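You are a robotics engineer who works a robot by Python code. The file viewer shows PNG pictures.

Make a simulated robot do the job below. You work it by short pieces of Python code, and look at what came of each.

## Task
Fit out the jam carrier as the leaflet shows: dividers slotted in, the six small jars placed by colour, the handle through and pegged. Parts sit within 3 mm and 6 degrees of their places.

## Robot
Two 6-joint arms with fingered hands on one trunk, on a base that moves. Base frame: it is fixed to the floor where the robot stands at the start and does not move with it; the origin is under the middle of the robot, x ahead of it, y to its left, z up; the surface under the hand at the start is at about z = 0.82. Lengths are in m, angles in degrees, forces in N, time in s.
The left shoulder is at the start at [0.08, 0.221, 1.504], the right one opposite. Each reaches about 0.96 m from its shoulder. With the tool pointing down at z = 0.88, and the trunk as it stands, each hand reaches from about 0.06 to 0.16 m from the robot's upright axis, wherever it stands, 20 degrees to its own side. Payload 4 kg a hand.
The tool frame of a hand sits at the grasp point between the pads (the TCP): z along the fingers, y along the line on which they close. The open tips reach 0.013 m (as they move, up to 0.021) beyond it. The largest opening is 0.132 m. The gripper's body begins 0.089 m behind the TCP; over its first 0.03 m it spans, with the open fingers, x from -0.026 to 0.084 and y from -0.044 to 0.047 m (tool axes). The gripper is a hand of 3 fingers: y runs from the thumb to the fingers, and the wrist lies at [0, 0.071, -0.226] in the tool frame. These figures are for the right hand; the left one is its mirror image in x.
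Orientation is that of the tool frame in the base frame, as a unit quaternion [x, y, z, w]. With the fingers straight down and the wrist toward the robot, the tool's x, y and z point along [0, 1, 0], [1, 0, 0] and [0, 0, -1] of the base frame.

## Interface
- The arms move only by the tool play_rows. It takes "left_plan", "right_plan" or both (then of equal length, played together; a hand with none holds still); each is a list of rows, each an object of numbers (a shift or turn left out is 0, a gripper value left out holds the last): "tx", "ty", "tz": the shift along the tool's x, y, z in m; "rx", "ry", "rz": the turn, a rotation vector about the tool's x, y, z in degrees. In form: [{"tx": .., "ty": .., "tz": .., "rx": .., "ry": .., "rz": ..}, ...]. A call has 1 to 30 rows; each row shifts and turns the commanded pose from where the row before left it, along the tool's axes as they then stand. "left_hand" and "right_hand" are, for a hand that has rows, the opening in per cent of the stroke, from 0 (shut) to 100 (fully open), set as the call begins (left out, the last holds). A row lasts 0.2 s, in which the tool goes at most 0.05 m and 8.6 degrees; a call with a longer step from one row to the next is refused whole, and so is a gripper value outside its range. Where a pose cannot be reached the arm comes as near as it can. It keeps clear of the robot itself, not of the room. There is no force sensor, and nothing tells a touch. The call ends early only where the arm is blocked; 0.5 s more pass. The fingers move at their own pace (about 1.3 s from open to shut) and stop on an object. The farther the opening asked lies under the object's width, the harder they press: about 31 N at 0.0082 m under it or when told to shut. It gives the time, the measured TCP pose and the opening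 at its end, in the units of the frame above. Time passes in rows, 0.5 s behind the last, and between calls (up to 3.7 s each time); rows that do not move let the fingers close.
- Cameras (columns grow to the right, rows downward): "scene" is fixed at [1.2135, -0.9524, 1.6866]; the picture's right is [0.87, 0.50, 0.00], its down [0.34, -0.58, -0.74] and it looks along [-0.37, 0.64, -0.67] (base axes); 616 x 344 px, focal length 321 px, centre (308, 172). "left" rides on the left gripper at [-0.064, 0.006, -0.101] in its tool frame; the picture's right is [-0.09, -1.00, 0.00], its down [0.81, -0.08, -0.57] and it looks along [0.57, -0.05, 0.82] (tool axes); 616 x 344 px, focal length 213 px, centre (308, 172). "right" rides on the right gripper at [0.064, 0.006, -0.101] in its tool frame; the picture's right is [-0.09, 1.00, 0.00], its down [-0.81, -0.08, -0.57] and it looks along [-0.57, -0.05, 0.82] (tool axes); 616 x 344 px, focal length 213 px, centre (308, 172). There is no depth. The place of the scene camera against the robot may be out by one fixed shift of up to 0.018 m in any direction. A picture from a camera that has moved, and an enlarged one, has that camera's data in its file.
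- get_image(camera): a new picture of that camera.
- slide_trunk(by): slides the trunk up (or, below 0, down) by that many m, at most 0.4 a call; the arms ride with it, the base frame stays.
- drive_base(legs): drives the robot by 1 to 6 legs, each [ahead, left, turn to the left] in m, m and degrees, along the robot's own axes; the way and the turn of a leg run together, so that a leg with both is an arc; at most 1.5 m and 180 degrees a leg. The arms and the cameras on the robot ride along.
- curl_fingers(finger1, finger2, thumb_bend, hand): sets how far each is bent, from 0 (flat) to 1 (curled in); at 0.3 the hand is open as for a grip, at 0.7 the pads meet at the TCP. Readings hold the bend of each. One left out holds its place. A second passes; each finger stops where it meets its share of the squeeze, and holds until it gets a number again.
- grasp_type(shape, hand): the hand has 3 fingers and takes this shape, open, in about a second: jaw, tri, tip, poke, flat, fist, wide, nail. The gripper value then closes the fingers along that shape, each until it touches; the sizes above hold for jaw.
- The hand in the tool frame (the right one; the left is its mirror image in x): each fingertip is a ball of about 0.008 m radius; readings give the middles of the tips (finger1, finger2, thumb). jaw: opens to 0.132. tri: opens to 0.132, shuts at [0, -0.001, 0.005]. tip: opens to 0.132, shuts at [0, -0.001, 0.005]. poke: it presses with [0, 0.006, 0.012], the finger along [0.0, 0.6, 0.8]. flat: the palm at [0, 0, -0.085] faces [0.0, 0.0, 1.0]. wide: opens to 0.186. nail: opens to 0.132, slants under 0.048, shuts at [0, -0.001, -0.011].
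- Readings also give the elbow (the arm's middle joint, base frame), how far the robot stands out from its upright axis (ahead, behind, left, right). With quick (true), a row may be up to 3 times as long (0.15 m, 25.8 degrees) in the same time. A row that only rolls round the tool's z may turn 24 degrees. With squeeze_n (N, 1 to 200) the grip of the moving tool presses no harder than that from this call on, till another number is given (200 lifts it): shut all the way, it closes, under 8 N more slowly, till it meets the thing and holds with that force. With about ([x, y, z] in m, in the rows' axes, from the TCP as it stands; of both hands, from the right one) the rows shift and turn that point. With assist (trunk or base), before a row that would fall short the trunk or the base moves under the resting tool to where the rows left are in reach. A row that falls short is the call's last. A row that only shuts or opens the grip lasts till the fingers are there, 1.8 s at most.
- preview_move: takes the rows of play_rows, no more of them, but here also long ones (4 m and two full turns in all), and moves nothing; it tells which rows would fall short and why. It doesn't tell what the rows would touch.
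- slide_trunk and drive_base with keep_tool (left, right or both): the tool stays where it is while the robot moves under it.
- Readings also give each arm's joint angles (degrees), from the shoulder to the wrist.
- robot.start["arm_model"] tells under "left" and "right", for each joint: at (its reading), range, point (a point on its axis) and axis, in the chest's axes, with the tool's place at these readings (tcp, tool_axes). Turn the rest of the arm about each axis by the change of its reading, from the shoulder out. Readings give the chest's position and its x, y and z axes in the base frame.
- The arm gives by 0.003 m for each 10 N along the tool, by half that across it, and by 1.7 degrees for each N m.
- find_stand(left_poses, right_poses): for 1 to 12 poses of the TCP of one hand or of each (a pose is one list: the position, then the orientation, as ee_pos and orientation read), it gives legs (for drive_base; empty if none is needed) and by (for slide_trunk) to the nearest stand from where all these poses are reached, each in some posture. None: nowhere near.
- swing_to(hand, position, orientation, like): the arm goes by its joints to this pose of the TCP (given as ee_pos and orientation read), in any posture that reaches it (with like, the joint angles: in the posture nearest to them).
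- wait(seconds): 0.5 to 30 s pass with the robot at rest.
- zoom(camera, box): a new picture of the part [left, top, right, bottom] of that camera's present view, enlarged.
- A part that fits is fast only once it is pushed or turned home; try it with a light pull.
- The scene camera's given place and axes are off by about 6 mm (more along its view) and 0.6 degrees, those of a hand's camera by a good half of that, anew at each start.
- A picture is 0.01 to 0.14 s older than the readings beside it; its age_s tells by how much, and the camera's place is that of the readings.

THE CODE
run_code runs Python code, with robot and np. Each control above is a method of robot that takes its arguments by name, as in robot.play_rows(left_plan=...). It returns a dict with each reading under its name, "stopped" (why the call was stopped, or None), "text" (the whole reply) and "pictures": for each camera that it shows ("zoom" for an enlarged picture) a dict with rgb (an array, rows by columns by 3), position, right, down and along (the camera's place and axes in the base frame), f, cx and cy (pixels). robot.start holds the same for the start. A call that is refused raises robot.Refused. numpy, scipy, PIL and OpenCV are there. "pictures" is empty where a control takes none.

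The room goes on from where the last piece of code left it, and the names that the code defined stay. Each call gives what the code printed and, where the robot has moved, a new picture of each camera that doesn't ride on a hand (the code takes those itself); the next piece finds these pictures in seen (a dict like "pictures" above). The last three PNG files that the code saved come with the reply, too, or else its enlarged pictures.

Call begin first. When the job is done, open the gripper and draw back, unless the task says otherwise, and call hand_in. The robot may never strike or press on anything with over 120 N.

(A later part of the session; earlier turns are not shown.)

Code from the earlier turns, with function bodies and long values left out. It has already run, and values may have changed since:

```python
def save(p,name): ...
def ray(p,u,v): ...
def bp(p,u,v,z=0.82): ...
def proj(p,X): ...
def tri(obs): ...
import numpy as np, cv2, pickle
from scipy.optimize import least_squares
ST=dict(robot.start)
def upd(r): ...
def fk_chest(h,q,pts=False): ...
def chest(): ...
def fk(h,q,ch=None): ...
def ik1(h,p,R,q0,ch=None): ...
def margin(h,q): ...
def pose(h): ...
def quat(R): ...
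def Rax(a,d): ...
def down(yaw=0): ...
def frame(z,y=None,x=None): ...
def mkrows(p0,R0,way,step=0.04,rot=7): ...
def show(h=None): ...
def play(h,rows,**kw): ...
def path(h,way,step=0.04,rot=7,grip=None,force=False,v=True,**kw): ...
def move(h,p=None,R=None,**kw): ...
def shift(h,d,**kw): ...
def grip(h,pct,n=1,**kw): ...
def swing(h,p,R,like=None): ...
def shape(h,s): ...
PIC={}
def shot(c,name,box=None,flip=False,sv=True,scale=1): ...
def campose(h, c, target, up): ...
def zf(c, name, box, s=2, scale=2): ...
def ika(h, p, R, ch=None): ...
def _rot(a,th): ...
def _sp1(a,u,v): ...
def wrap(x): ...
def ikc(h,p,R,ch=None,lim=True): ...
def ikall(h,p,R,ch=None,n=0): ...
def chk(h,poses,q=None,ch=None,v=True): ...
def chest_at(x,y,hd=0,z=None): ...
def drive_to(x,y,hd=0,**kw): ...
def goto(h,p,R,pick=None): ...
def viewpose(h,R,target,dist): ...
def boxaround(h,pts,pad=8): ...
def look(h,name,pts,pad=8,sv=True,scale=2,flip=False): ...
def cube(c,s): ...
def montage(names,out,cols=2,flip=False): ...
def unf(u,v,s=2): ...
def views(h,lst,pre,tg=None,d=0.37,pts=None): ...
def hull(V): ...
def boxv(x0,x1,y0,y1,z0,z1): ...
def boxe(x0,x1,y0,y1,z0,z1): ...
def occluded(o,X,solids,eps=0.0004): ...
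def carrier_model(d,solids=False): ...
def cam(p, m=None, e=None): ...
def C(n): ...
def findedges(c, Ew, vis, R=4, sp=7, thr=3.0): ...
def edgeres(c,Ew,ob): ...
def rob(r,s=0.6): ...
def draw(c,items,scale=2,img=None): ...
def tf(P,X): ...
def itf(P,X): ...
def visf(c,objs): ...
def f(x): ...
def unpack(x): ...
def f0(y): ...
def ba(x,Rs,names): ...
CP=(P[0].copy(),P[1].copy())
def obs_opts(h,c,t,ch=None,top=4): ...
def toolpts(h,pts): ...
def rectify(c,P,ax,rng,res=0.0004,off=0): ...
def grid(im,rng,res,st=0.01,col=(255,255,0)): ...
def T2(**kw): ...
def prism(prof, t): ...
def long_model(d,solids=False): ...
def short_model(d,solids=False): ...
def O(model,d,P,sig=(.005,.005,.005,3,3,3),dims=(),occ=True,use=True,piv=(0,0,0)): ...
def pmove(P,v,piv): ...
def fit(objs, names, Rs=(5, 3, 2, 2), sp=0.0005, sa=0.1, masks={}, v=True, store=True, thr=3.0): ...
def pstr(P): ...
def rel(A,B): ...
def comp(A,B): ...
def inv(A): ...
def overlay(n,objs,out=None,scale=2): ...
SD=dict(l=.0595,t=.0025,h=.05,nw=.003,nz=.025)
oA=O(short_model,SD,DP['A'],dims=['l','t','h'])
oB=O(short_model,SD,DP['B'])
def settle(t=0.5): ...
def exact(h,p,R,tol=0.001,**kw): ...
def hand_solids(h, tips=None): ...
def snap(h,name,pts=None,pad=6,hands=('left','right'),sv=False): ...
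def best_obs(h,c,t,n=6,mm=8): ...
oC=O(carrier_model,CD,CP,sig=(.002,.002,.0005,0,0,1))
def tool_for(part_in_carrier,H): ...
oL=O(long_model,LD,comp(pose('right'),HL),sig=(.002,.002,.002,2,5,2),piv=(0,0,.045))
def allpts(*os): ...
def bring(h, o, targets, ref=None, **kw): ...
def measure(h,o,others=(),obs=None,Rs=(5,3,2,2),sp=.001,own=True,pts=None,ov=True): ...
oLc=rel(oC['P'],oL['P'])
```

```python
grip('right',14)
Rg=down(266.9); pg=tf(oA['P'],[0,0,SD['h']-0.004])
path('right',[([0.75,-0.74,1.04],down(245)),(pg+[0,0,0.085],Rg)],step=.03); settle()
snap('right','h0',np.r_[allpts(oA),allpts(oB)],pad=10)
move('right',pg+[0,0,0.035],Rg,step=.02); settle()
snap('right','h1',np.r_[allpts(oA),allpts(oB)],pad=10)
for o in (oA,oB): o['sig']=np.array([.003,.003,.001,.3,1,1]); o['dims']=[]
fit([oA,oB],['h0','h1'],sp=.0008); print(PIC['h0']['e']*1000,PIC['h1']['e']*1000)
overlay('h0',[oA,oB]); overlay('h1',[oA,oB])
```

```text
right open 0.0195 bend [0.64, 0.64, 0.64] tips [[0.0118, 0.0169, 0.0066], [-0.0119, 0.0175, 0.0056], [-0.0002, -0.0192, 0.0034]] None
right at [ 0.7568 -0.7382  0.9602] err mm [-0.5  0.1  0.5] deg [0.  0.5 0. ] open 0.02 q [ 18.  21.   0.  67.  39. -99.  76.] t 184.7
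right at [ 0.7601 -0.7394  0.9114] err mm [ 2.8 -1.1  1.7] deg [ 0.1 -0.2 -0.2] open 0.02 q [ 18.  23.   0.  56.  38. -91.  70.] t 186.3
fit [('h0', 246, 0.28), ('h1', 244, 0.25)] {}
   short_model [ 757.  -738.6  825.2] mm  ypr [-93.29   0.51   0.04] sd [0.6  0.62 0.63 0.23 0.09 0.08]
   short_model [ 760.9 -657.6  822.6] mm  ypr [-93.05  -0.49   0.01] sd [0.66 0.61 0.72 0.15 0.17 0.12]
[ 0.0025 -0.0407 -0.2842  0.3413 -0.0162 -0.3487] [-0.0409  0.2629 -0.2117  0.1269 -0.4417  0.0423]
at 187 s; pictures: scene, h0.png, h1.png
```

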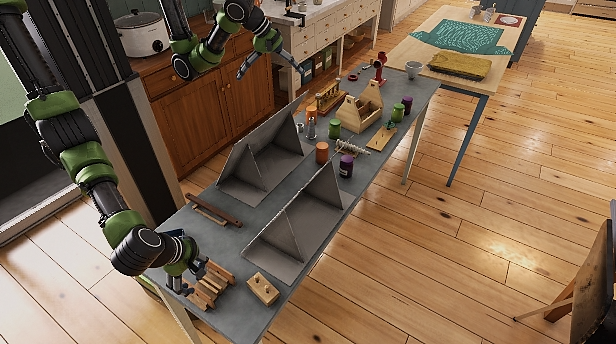

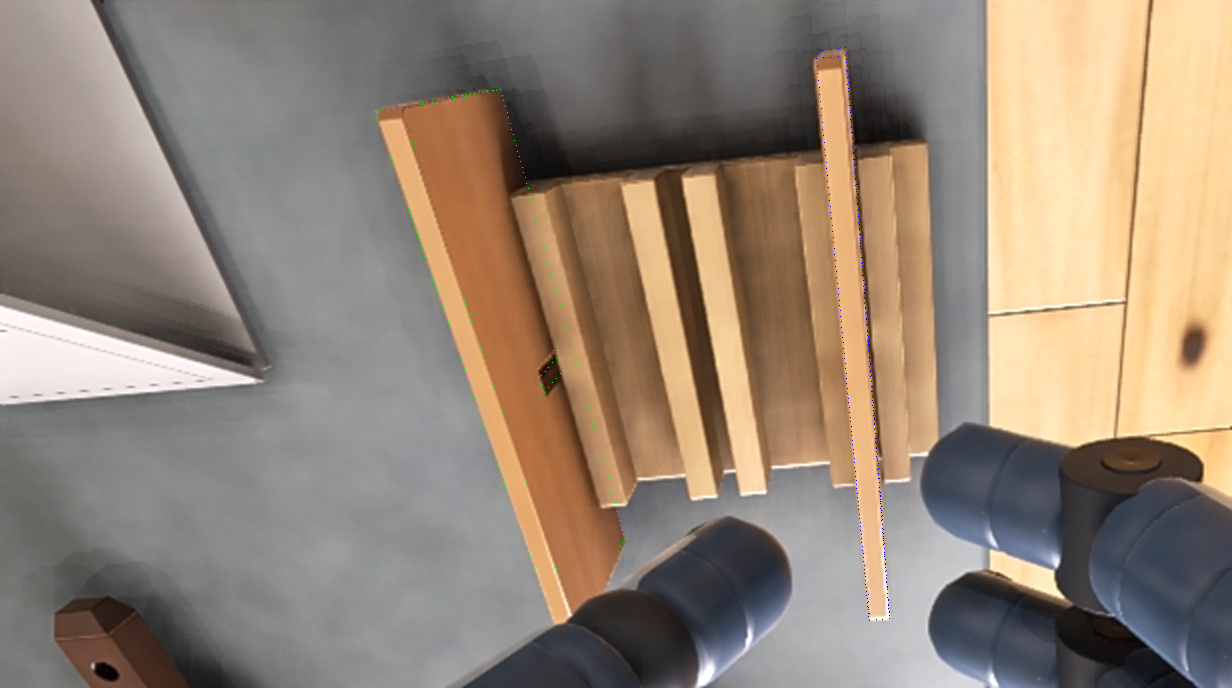

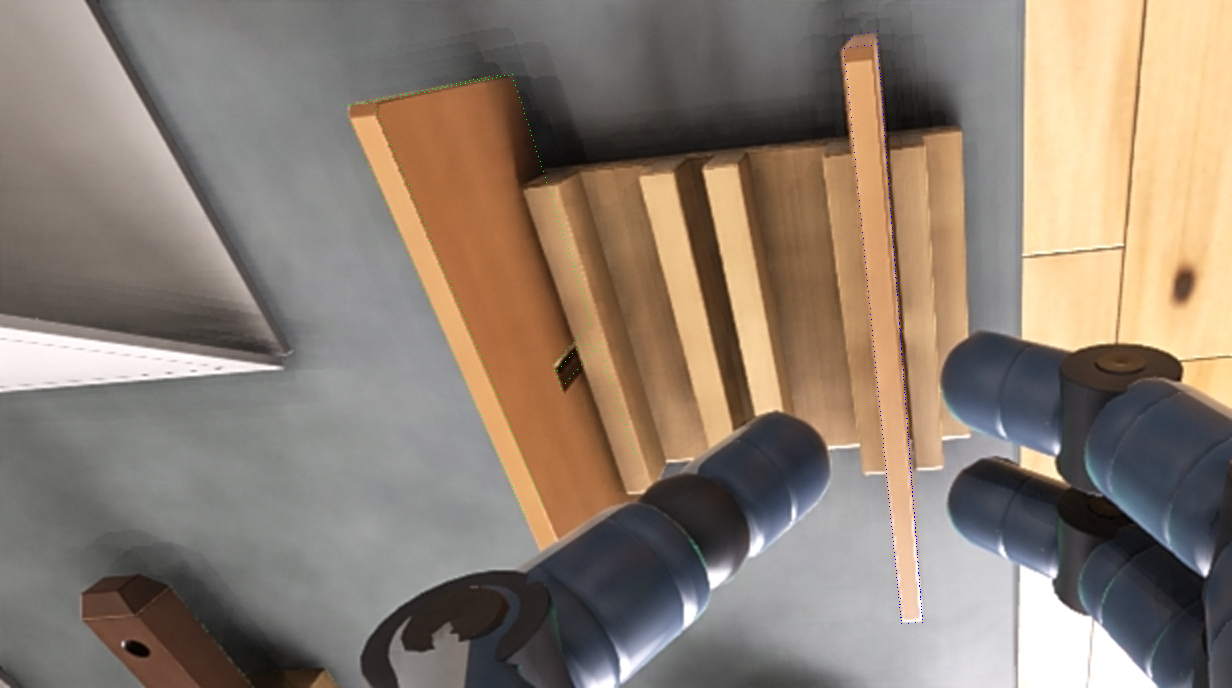

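```python
def campose_corr(h,n):
    # tool pose with the reading's noise taken out, from the per-view offset found in picture n
    c0=cam(PIC[n],None,np.zeros(6)); c1=C(n)
    F=lambda c:(c['position'],np.array([c['right'],c['down'],c['along']]).T)
    return comp(comp(F(c1),inv(F(c0))),PIC[n]['poses'][h])
def goto_rel(h,n,way,**kw):
    # go to world poses, as seen through picture n (taken at the present pose)
    D=comp(pose(h),inv(campose_corr(h,n))); r=path(h,[comp(D,(np.array(p,float),R)) for p,R in way],**kw); settle(); return r
pg=tf(oA['P'],[0,0.029,SD['h']-0.005]); Rg=down(266.8)
goto_rel('right','h1',[(pg+[0,0,0.025],Rg),(pg,Rg)],step=.008)
snap('right','h2')
grip('right',0,squeeze_n=18); settle(); snap('right','h3')
HS=rel((pg,Rg),oA['P'])
shift('right',[0,0,0.015],step=0.003); shift('right',[0,0,0.055],step=0.008); settle()
oA['P']=comp(pose('right'),HS); snap('right','h4'); print(ST['right_opening'])
montage(['h2','h3'],'m'); overlay('h4',[oA,oB])
```

```text
right at [ 0.7851 -0.7385  0.8731] err mm [-0.9  2.3 -1. ] deg [ 0.1 -0.2 -0.1] open 0.02 q [ 17.  34.   0.  29.  39. -79.  62.] t 189.5
right open 0.0025 bend [0.7, 0.7, 0.69] tips [[0.0118, 0.0073, 0.0048], [-0.0123, 0.0075, 0.0055], [-0.0002, -0.0098, 0.0039]] None
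right at [ 0.7842 -0.7395  0.8877] err mm [-0.8 -1.  -0.4] deg [ 0.1 -0.  -0.1] open 0.003 q [ 17.  31.   0.  39.  39. -83.  65.] t 193.4
right at [ 0.7837 -0.7418  0.9414] err mm [-0.5 -2.3 -1.3] deg [0. 0. 0.] open 0.0027 q [ 18.  26.   0.  57.  38. -93.  73.] t 195.9
0.0027
at 196 s; pictures: scene, m.png, h4.png
```

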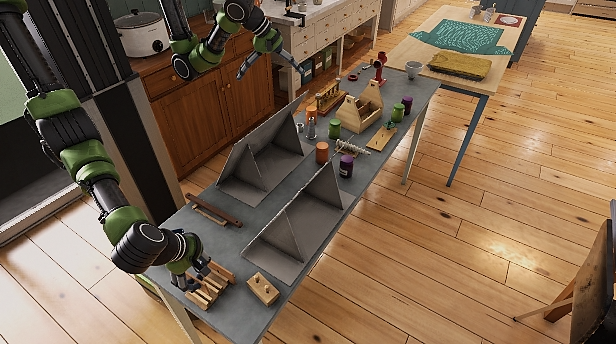

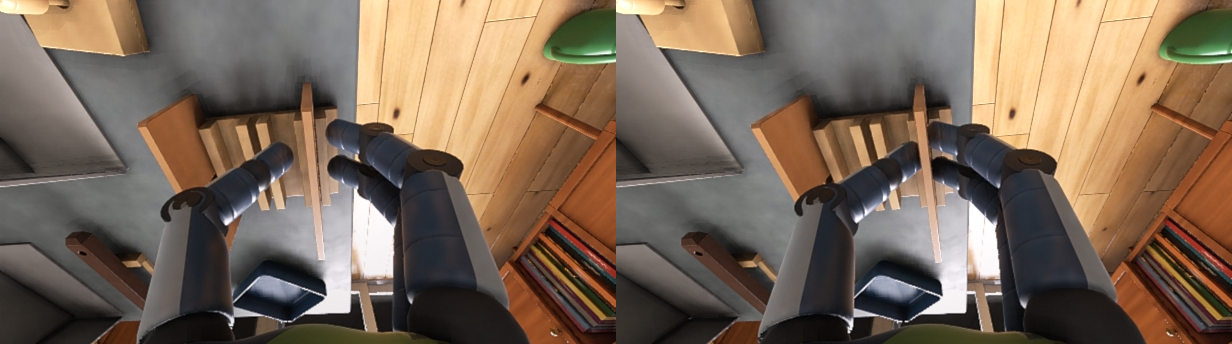

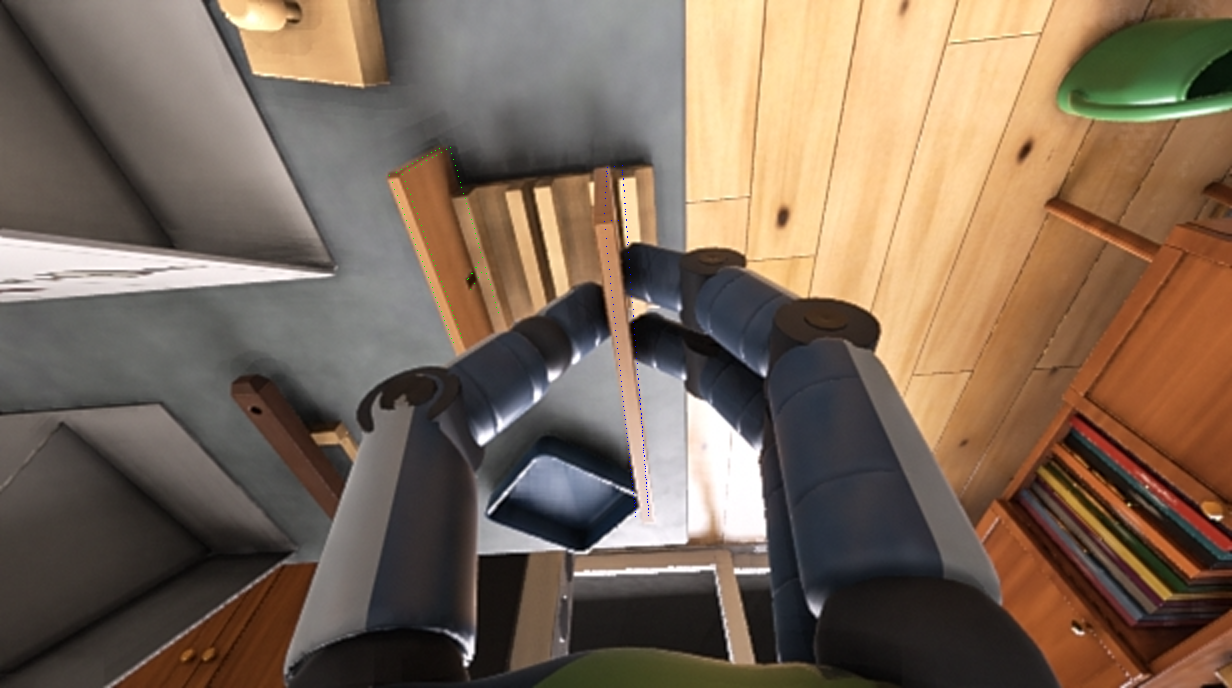

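```python
path('right',[([0.76,-0.74,1.04],down(245)),([0.72,-0.70,1.16],down(232))],step=.025,rot=5)
drive_to(0.23,0.33)
o=best_obs('left',[0.50,0.56,1.10],[0.786,0.32,0.90],1)[0]; move('left',o[2],o[3],step=0.03)
RS=Rax('z',-90)   # short divider: its +Y along the carrier's +X
oA['P']=comp(pose('right'),HS); oA['sig']=np.array([.002,.002,.002,2,5,2]); oA['piv']=np.array([0,0.029,.045])
oL['P']=comp(oC['P'],oLc); oL['sig']=np.array([.0005,.001,.0005,.1,.5,.2])
bring('right',oA,[([0,-.08,.24],RS),([0,-.025,.22],RS),([0,-.0315,.12],RS)],step=.02,rot=4)
r=measure('right',oA,[oL],Rs=(8,5,3,2,2))
```

```text
right at [ 0.7213 -0.6961  1.1631] err mm [1.3 3.9 3.1] deg [-0.1  0.1  0.3] open 0.0032 q [  14.   13.    0.  114.   38. -105.  130.] t 199.0
base [0.2282, 0.3377, -0.3] None t 203.8
21 -45 tcp [0.577 0.491 1.04 ] q [   7.  -25.    0.  126.    3.  -85. -104.] elbow [0.18 0.55 1.22] wrist [0.52 0.58 1.25]
left at [0.5766 0.4913 1.0411] err mm [-0.4  0.7  1. ] deg [ 0.1  0.2 -0.1] open 0.1846 q [   7.  -26.    0.  127.    3.  -85. -104.] t 206.3
right reading-aim mm [0.8 2.9 0.6] deg [-0.1 -0.3 -0.2] open 0.0032 q [-12.  18.   0.  76.  37. -80. 110.] t 210.9
m8 in carrier [  3.1 -32.1 121.8] mm  ypr [-90.03   1.45  -1.46] | carrier [785.9 318.8 822. ] mm  ypr [-10.24   0.     0.  ]
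at 211 s; pictures: scene, ob.png, oc.png
```

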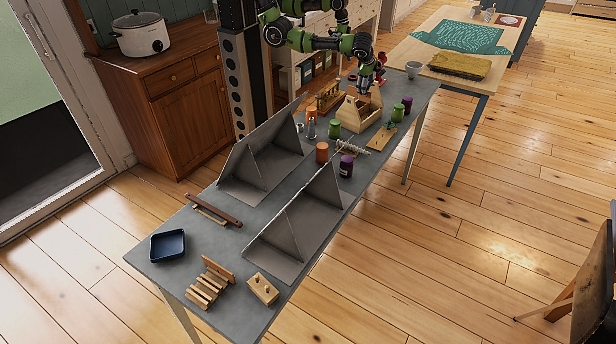

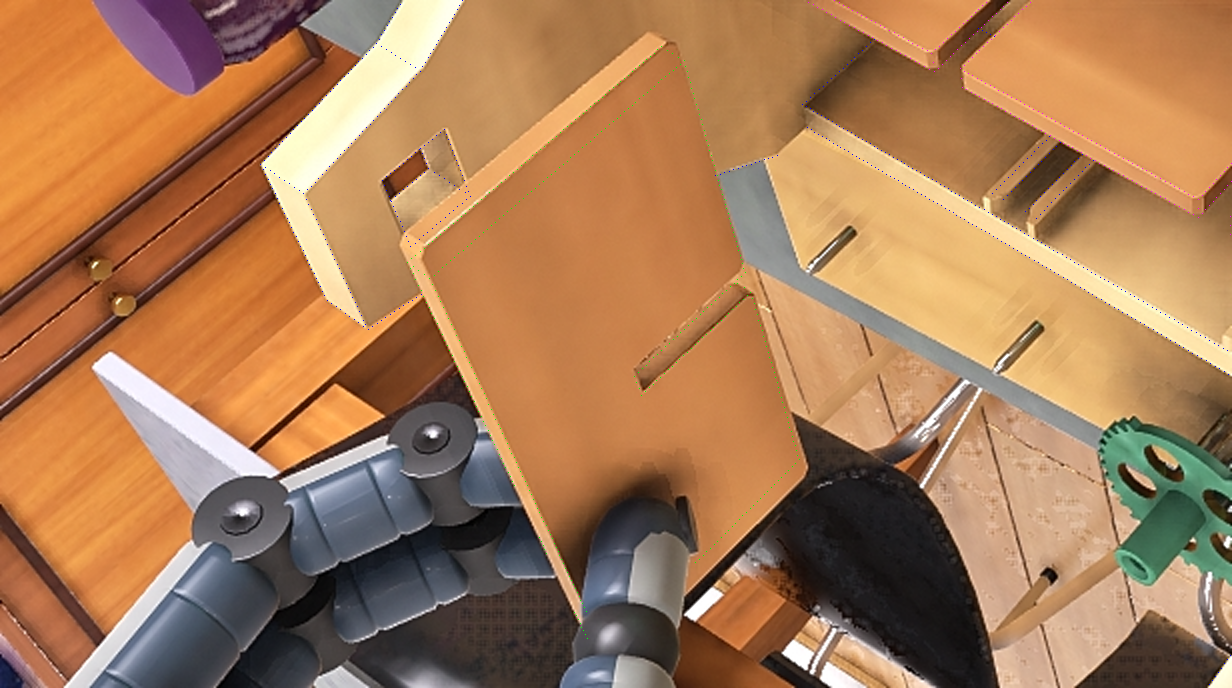

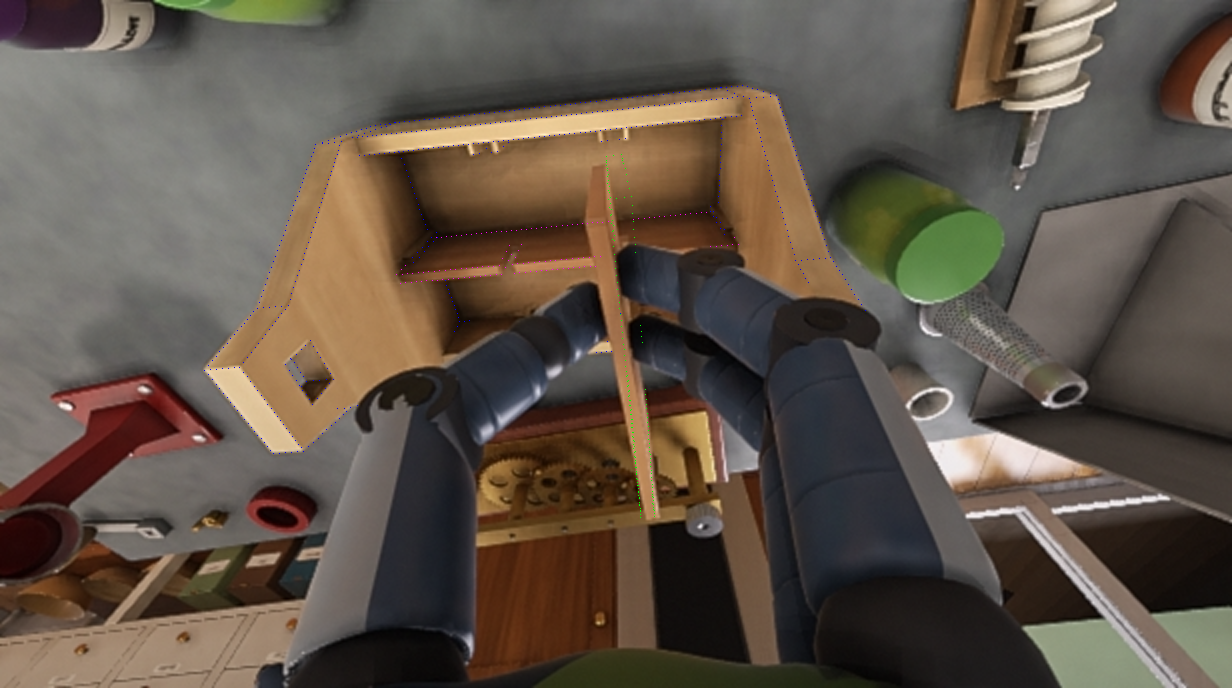

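```python
def initpose(o,pk):
    P0=o['P']
    def f(v):
        P=pmove(P0,v,o['piv']); return np.r_[np.concatenate([proj(C(n),tf(P,np.array(X)))-[u/2,w/2] for n,X,u,w in pk]),v/np.array([.02]*3+[20]*3)]
    s=least_squares(f,np.zeros(6),x_scale=[.001]*3+[1]*3); o['P']=pmove(P0,s.x,o['piv']); print('init res',s.fun[:-6].round(1))
l,t,h=SD['l'],SD['t'],SD['h']
initpose(oA,[('m8c',(0,l,h),596,220),('m8c',(0,l,0),599,166),('m8c',(0,-l,h),651,519),('m8b',(-t,l,0),808,473),('m8b',(-t,-l,h),421,256),('m8b',(-t,-l,0),676,39)])
oA['dims']=['nw','nz']
fit([oC,oA,oL],['m8a','m8b','m8c'],sp=.001,sa=.12,Rs=(4,3,2,2)); oA['dims']=[]
print(pstr(rel(oC['P'],oA['P'])),ST['right_fingertips'],ST['right_bend'])
overlay('m8b',[oC,oA,oL]); overlay('m8c',[oC,oA,oL])
```

```text
init res [-0.1  0.1  0.4 -0.   0.3  0.7  0.3 -0.2  0.5 -0.7 -0.4  0.9]
fit [('m8a', 550, 0.17), ('m8b', 437, 0.21), ('m8c', 319, 0.2)] {'nw': 3.11, 'nz': 27.69}
   carrier_model [786.1 318.7 822. ] mm  ypr [-10.22   0.     0.  ] sd [0.38 0.5  0.32 0.   0.   0.08]
   short_model [781.2 288.6 944.7] mm  ypr [-96.56   1.12   0.12] sd [0.51 0.43 0.33 0.07 0.12 0.09]
   long_model [786.3 318.4 830.1] mm  ypr [-10.23   0.17  -0.06] sd [0.38 0.51 0.32 0.07 0.19 0.11]
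[  0.5 -30.5 122.7] mm  ypr [-86.35   1.12   0.12] [[0.0119, 0.0058, 0.0042], [-0.0123, 0.0075, 0.0055], [0.0, -0.0099, 0.0027]] [0.71, 0.7, 0.69]
at 211 s; pictures: m8b.png, m8c.png
```

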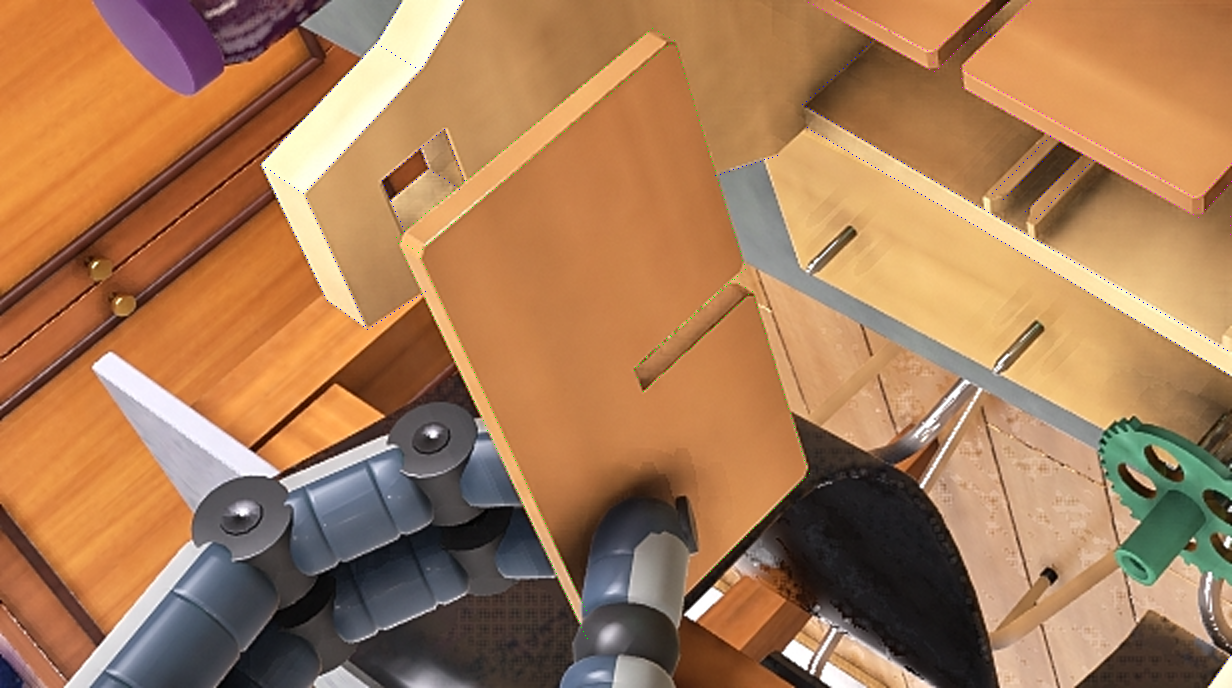

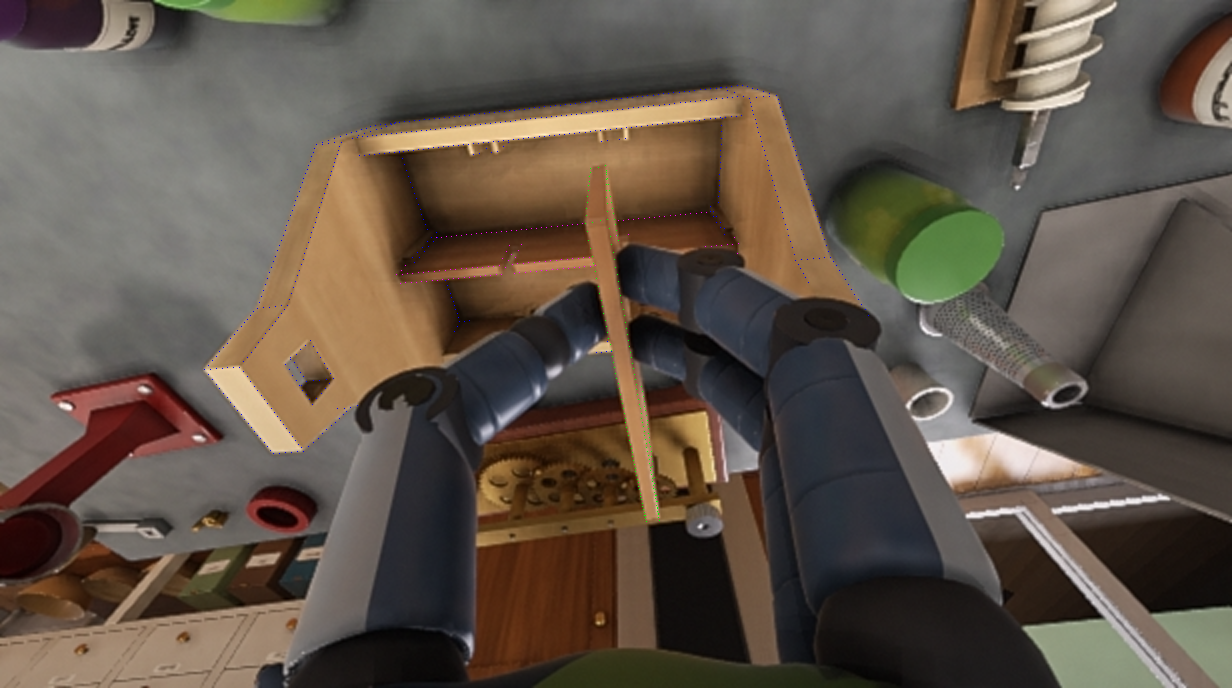

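```python
def ends(r,d): return (tf(r,[[0,d['l'],0],[0,-d['l'],0]])*1000).round(1).tolist()
bring('right',oA,[([0,-.0315,.11],RS),([0,-.0315,.069],RS)],step=.008,rot=2)
r=measure('right',oA,[oL]); print(ends(r,SD),ST['right_fingertips'])
```

```text
right reading-aim mm [-0.8 -2.  -0.6] deg [0.1 0.2 0.2] open 0.0032 q [-12.  19.   0.  67.  36. -70. 108.] t 213.5
m9 in carrier [  0.2 -32.6  69.1] mm  ypr [-89.82   0.18  -0.09] | carrier [786.2 318.9 822. ] mm  ypr [-10.24   0.     0.  ]
[[60.1, -32.4, 69.0], [-59.6, -32.8, 69.2]] [[0.0119, 0.0058, 0.0042], [-0.0123, 0.0075, 0.0055], [0.0, -0.0099, 0.0027]]
at 213 s; pictures: scene, ob.png, oc.png
```

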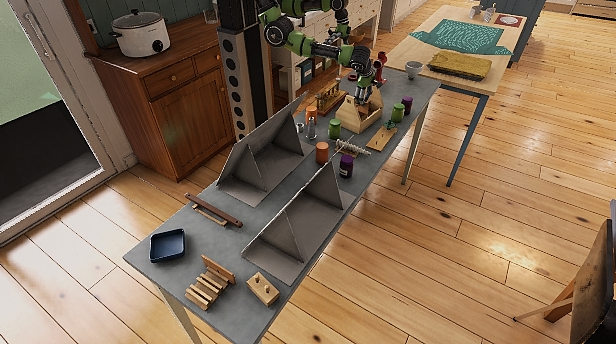

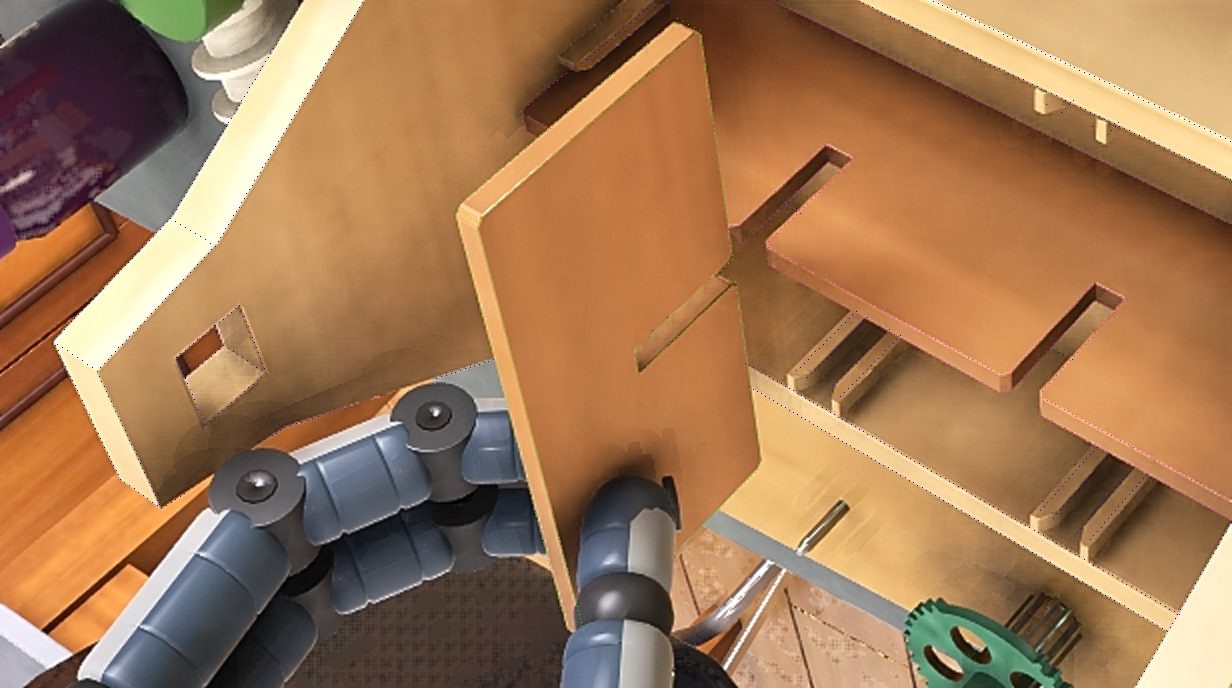

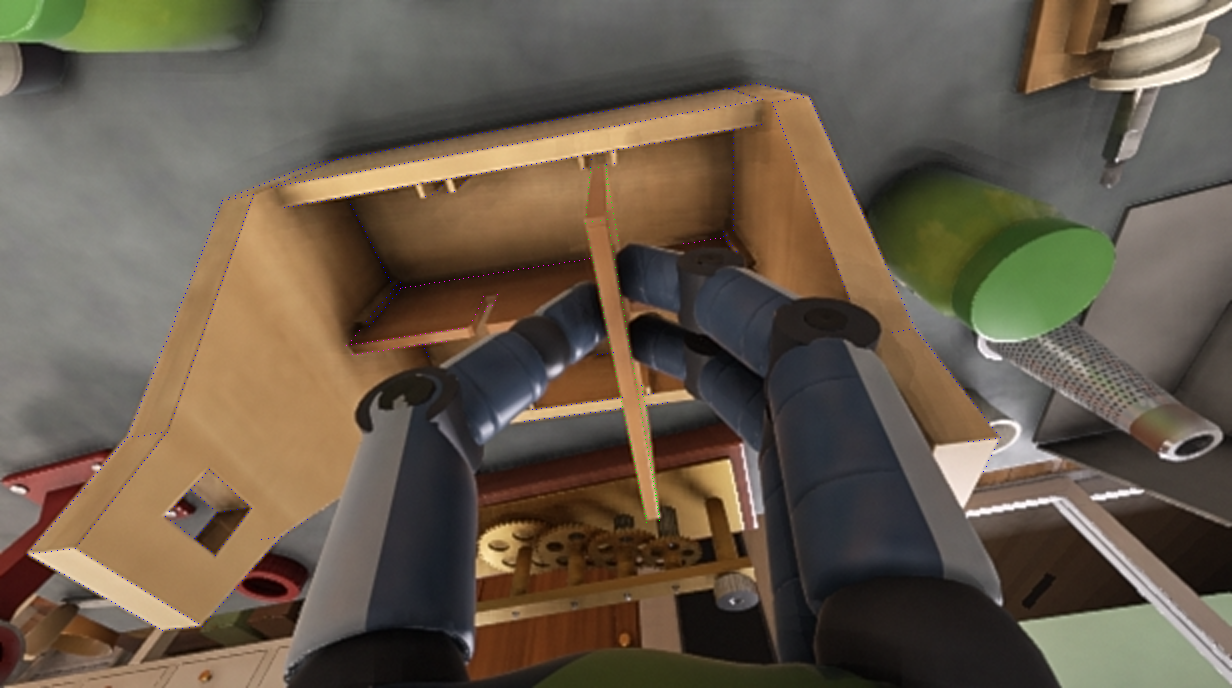

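```python
bring('right',oA,[([0,-.0315,.066],RS),([0,-.0315,.054],RS)],step=.002,rot=1)
r=measure('right',oA,[oL],ov=False); print(ends(r,SD))
assert np.abs(r[0]-[0,-.0315,.054]).max()<.0018
bring('right',oA,[([0,-.0315,.051],RS),([0,-.0315,.038],RS)],step=.002,rot=1)
r=measure('right',oA,[oL]); print(ends(r,SD))
```

```text
right reading-aim mm [1.  1.5 0.4] deg [0.2 0.1 0.2] open 0.0032 q [-12.  19.   0.  63.  37. -68. 106.] t 215.9
m10 in carrier [  0.  -30.8  53.9] mm  ypr [-89.79   0.15  -0.14] | carrier [786.1 319.2 821.9] mm  ypr [-10.24   0.     0.  ]
[[59.9, -30.6, 53.8], [-59.8, -31.0, 54.0]]
right reading-aim mm [ 0.7 -0.5  1.4] deg [-0.2 -0.1 -0.3] open 0.0032 q [-12.  20.   0.  60.  37. -65. 105.] t 218.5
m11 in carrier [  0.3 -31.8  38.7] mm  ypr [-90.23  -0.51  -0.18] | carrier [786.2 319.4 821.9] mm  ypr [-10.21   0.     0.  ]
[[60.2, -32.0, 38.6], [-59.6, -31.5, 38.9]]
at 218 s; pictures: scene, ob.png, oc.png
```

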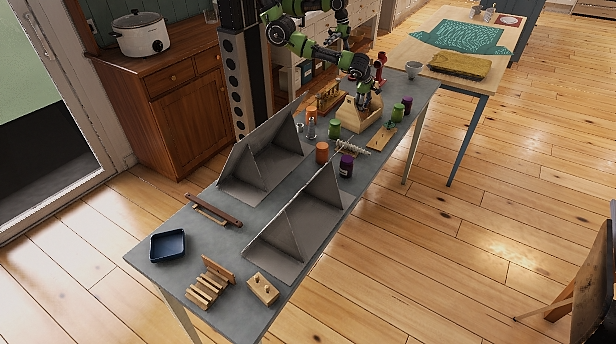

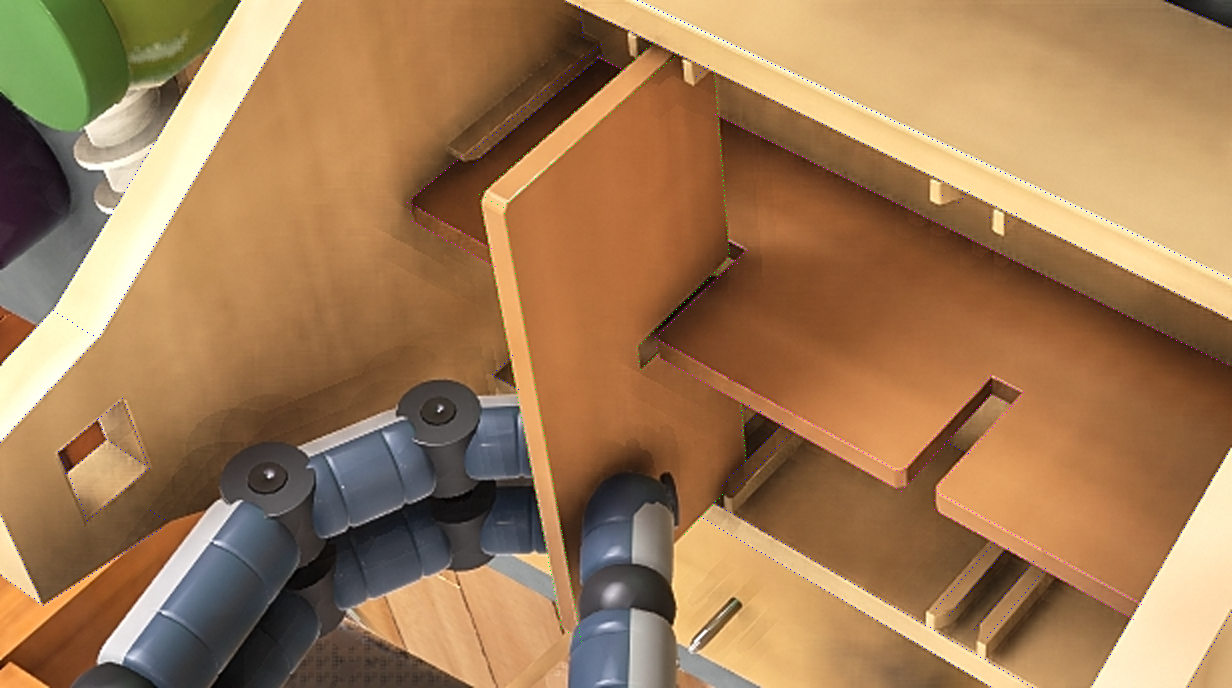

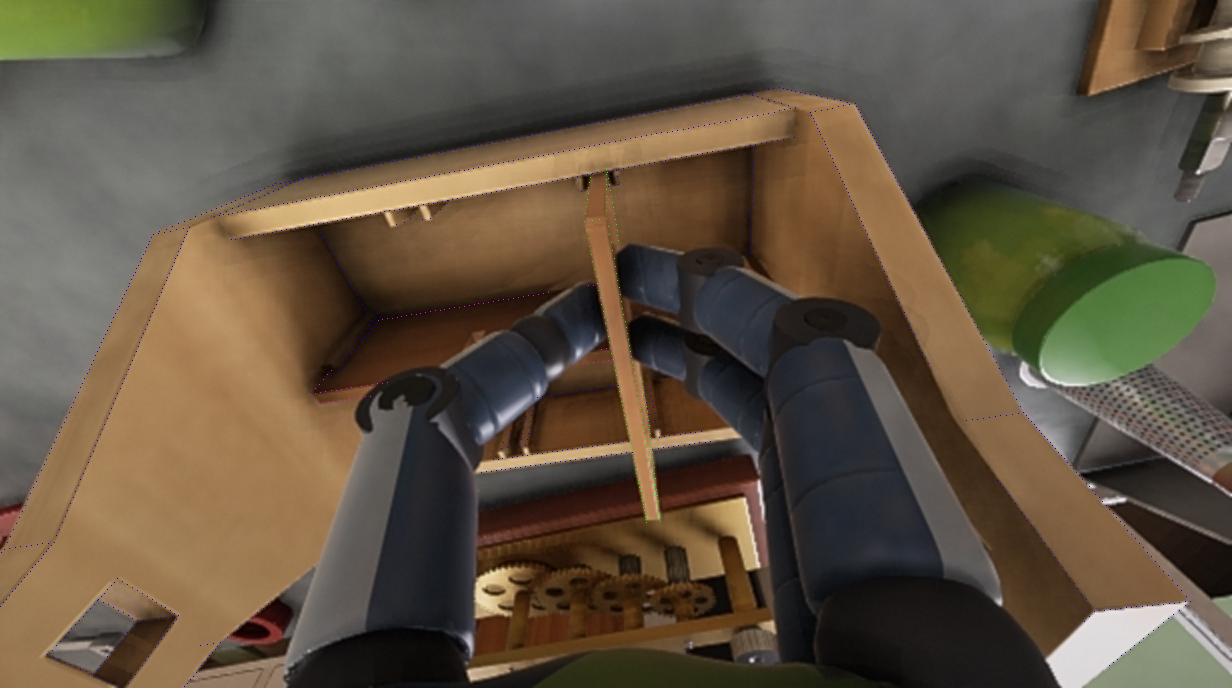

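```python
bring('right',oA,[([0,-.0315,.024],RS)],step=.002,rot=1)
r=measure('right',oA,[oL],ov=False); print(ends(r,SD))
assert np.abs(r[0]-[0,-.0315,.024]).max()<.0018
bring('right',oA,[([0,-.0315,.0085],RS)],step=.002,rot=1)
r=measure('right',oA,[oL]); print(ends(r,SD))
```

```text
right reading-aim mm [-0.5 -0.3 -0.4] deg [0.1 0.1 0.2] open 0.0032 q [-12.  21.   0.  56.  39. -63. 102.] t 220.9
m12 in carrier [ -0.5 -31.6  23.6] mm  ypr [-89.81  -0.06   0.1 ] | carrier [786.2 319.1 821.8] mm  ypr [-10.25   0.     0.  ]
[[59.4, -31.4, 23.7], [-60.3, -31.8, 23.5]]
right reading-aim mm [-1.  -2.1  0.1] deg [-0.1 -0.1  0.2] open 0.0032 q [-12.  22.   0.  50.  40. -60.  99.] t 223.2
m13 in carrier [  0.2 -32.1   8.3] mm  ypr [-90.12   0.09  -0.22] | carrier [786.4 319.1 821.8] mm  ypr [-10.28   0.     0.  ]
[[60.1, -32.2, 8.1], [-59.7, -31.9, 8.5]]
at 223 s; pictures: scene, ob.png, oc.png
```

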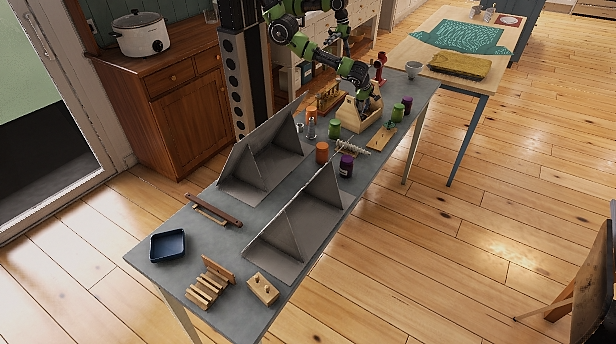

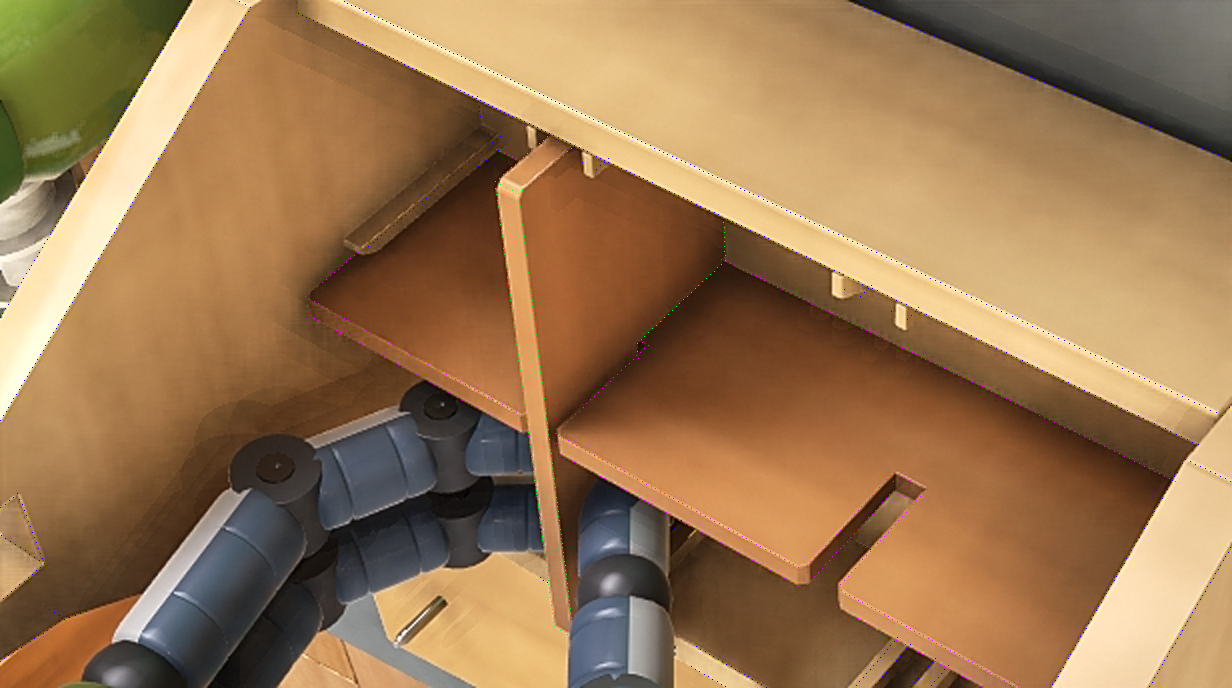

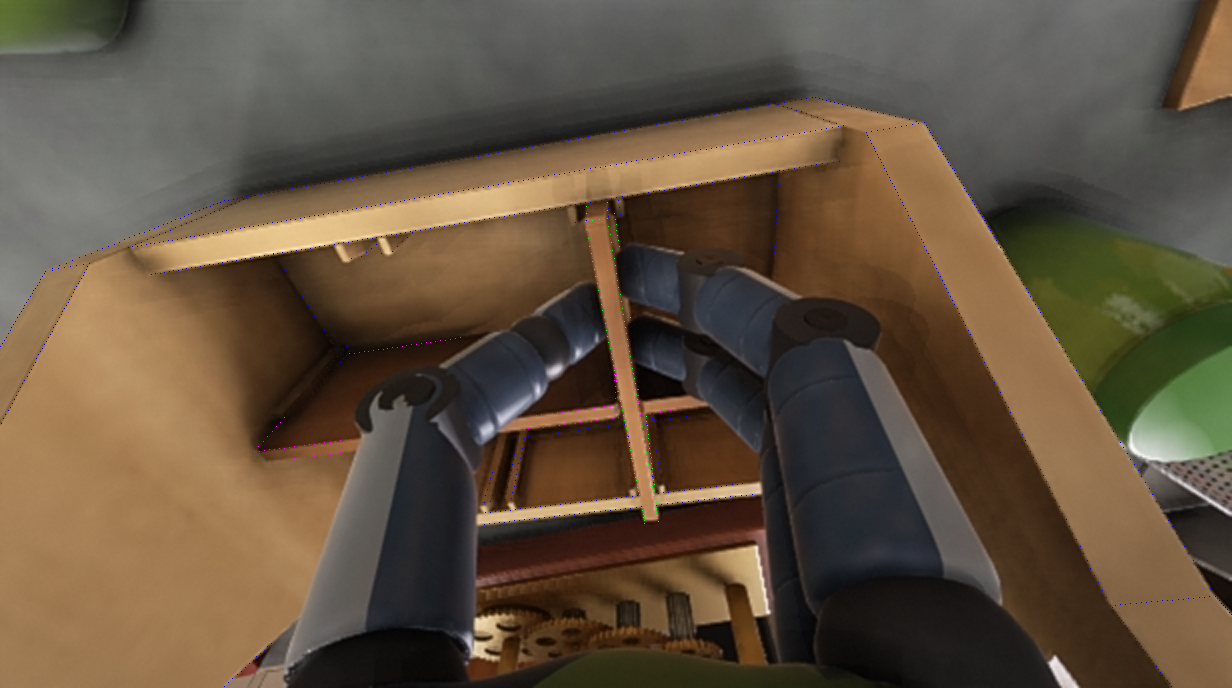

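```python
shift('right',[0,0,-0.0015],step=.001); settle()
grip('right',11); settle()
shift('right',[0,0,0.03],step=.008); shift('right',[0,0.015,0.11],step=.02); settle()
r=measure('right',oA,[oL]); print(ends(r,SD)); oAc=r; oLc=rel(oC['P'],oL['P']); print(pstr(oLc))
```

```text
right at [0.808  0.2806 0.8782] err mm [0.  0.  1.3] deg [-0.  -0.1 -0.5] open 0.0033 q [-12.  22.   0.  50.  40. -60.  99.] t 224.1
right open 0.0139 bend [0.66, 0.66, 0.65] tips [[0.012, 0.0148, 0.0046], [-0.0115, 0.0154, 0.0051], [0.0007, -0.0154, 0.0038]] None
right at [0.8088 0.2813 0.9052] err mm [1. 0. 0.] deg [0. 0. 0.] open 0.0149 q [-12.  20.   0.  59.  38. -65. 104.] t 227.9
right at [0.8078 0.2977 1.0161] err mm [-1.   1.4  0.9] deg [-0.1  0.  -0. ] open 0.0149 q [-14.  18.   0.  81.  34. -80. 118.] t 229.6
m14 in carrier [  0.2 -32.1   8.2] mm  ypr [-90.19   0.03  -0.24] | carrier [786.3 319.  822. ] mm  ypr [-10.28   0.     0.  ]
[[60.1, -32.3, 8.0], [-59.7, -32.0, 8.5]]
[0.1 0.  8.1] mm  ypr [ 0.02  0.41 -0.05]
at 230 s; pictures: scene, ob.png, oc.png
```

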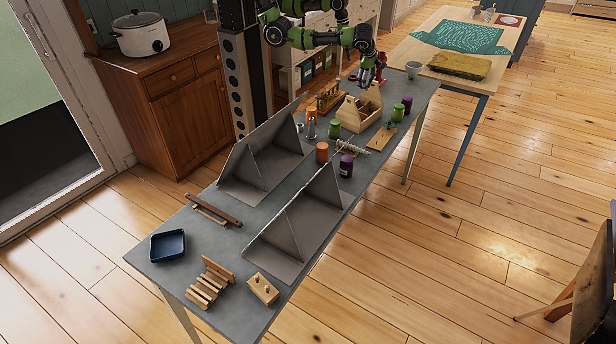

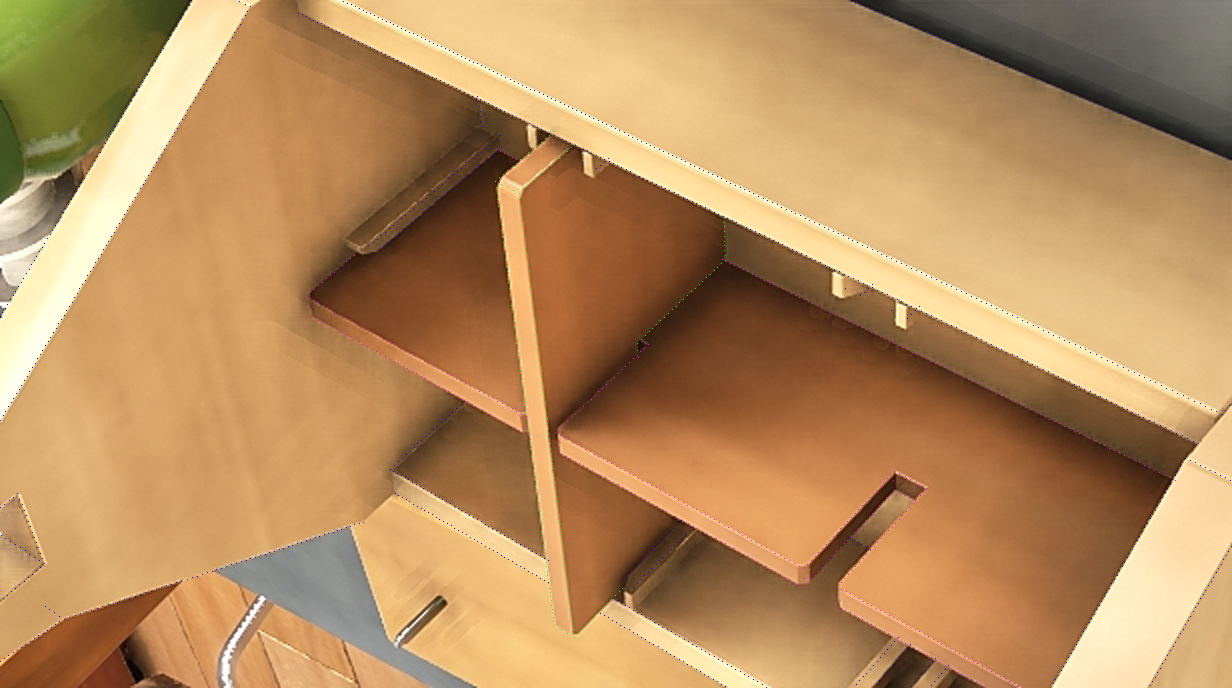

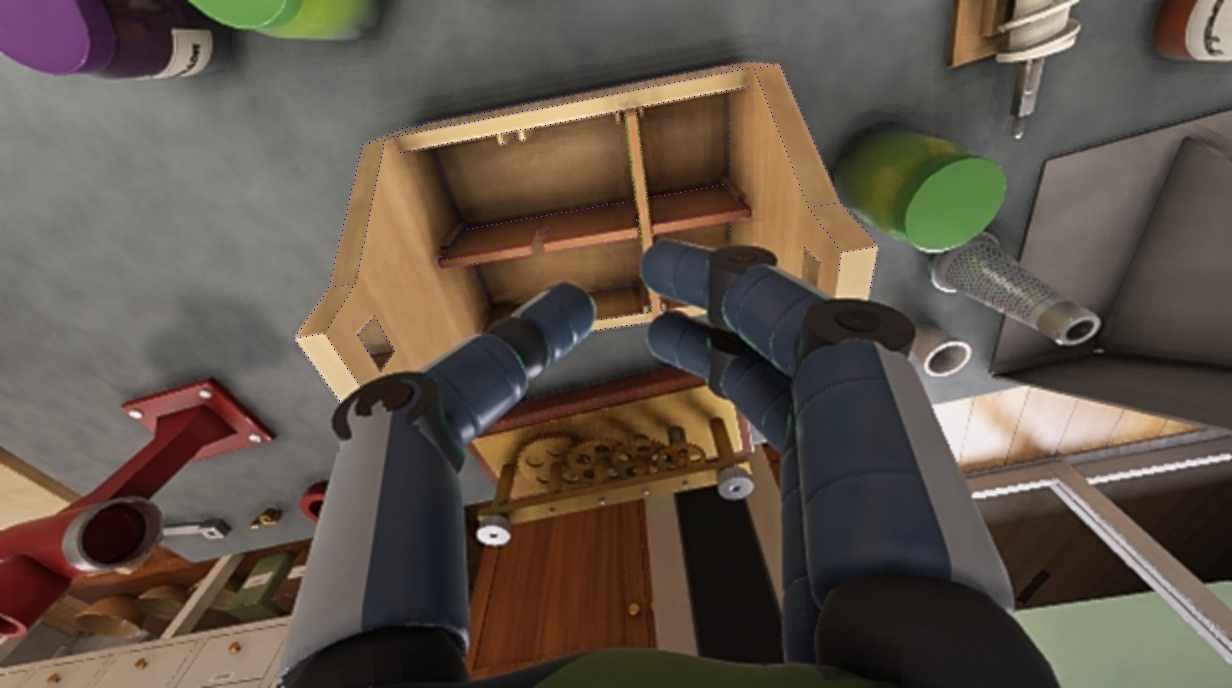

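```python
move('left',[0.66,0.60,1.2],down(-140))
path('right',[([0.80,0.28,1.10],down(250)),([0.74,0.06,1.17],down(232))])
drive_to(0.20,-0.42); grip('right',14)
Rg=down(266.9); pg=tf(oB['P'],[0,0.029,SD['h']-0.005])
path('right',[([0.75,-0.70,1.06],down(245)),(pg+[-0.01,-0.01,0.085],Rg)],step=.03); settle()
snap('right','h5',allpts(oB),pad=25)
move('right',pg+[0,0,0.035],Rg,step=.015); settle()
snap('right','h6',allpts(oB),pad=25)
oB['sig']=np.array([.003,.003,.0005,.3,1,1]); fit([oB],['h5','h6'],sp=.0008)
overlay('h5',[oB]); overlay('h6',[oB])
```

```text
left at [0.66   0.6007 1.198 ] err mm [ 0.   0.7 -2. ] deg [-0.  -0.1 -0.1] open 0.1846 q [  -1.   -1.    0.  138.  -26. -103. -153.] t 232.3
right at [0.739  0.0562 1.1703] err mm [-1.  -3.8  0.3] deg [0.2 0.2 0.4] open 0.015 q [  17.   12.    0.  117.   39. -107.  130.] t 234.9
base [0.2055, -0.4158, -0.1] None t 239.4
right open 0.0189 bend [0.64, 0.65, 0.64] tips [[0.0124, 0.016, 0.0049], [-0.0126, 0.0168, 0.0054], [0.0002, -0.0178, 0.0042]] None
right at [ 0.7815 -0.6684  0.955 ] err mm [ 1.6  0.3 -1.8] deg [ 0.   0.6 -0.1] open 0.0189 q [ 12.  20.   0.  68.  40. -94.  82.] t 242.1
right at [ 0.7888 -0.6585  0.9069] err mm [-1.1  0.2  0.1] deg [-0.  -0.1 -0.2] open 0.0189 q [ 11.  23.   0.  54.  40. -85.  76.] t 243.8
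fit [('h5', 108, 0.32), ('h6', 110, 0.5)] {}
   short_model [ 760.9 -656.9  822.3] mm  ypr [-92.38  -0.44   0.04] sd [0.62 0.66 0.48 0.23 0.12 0.09]
at 244 s; pictures: scene, h5.png, h6.png
```

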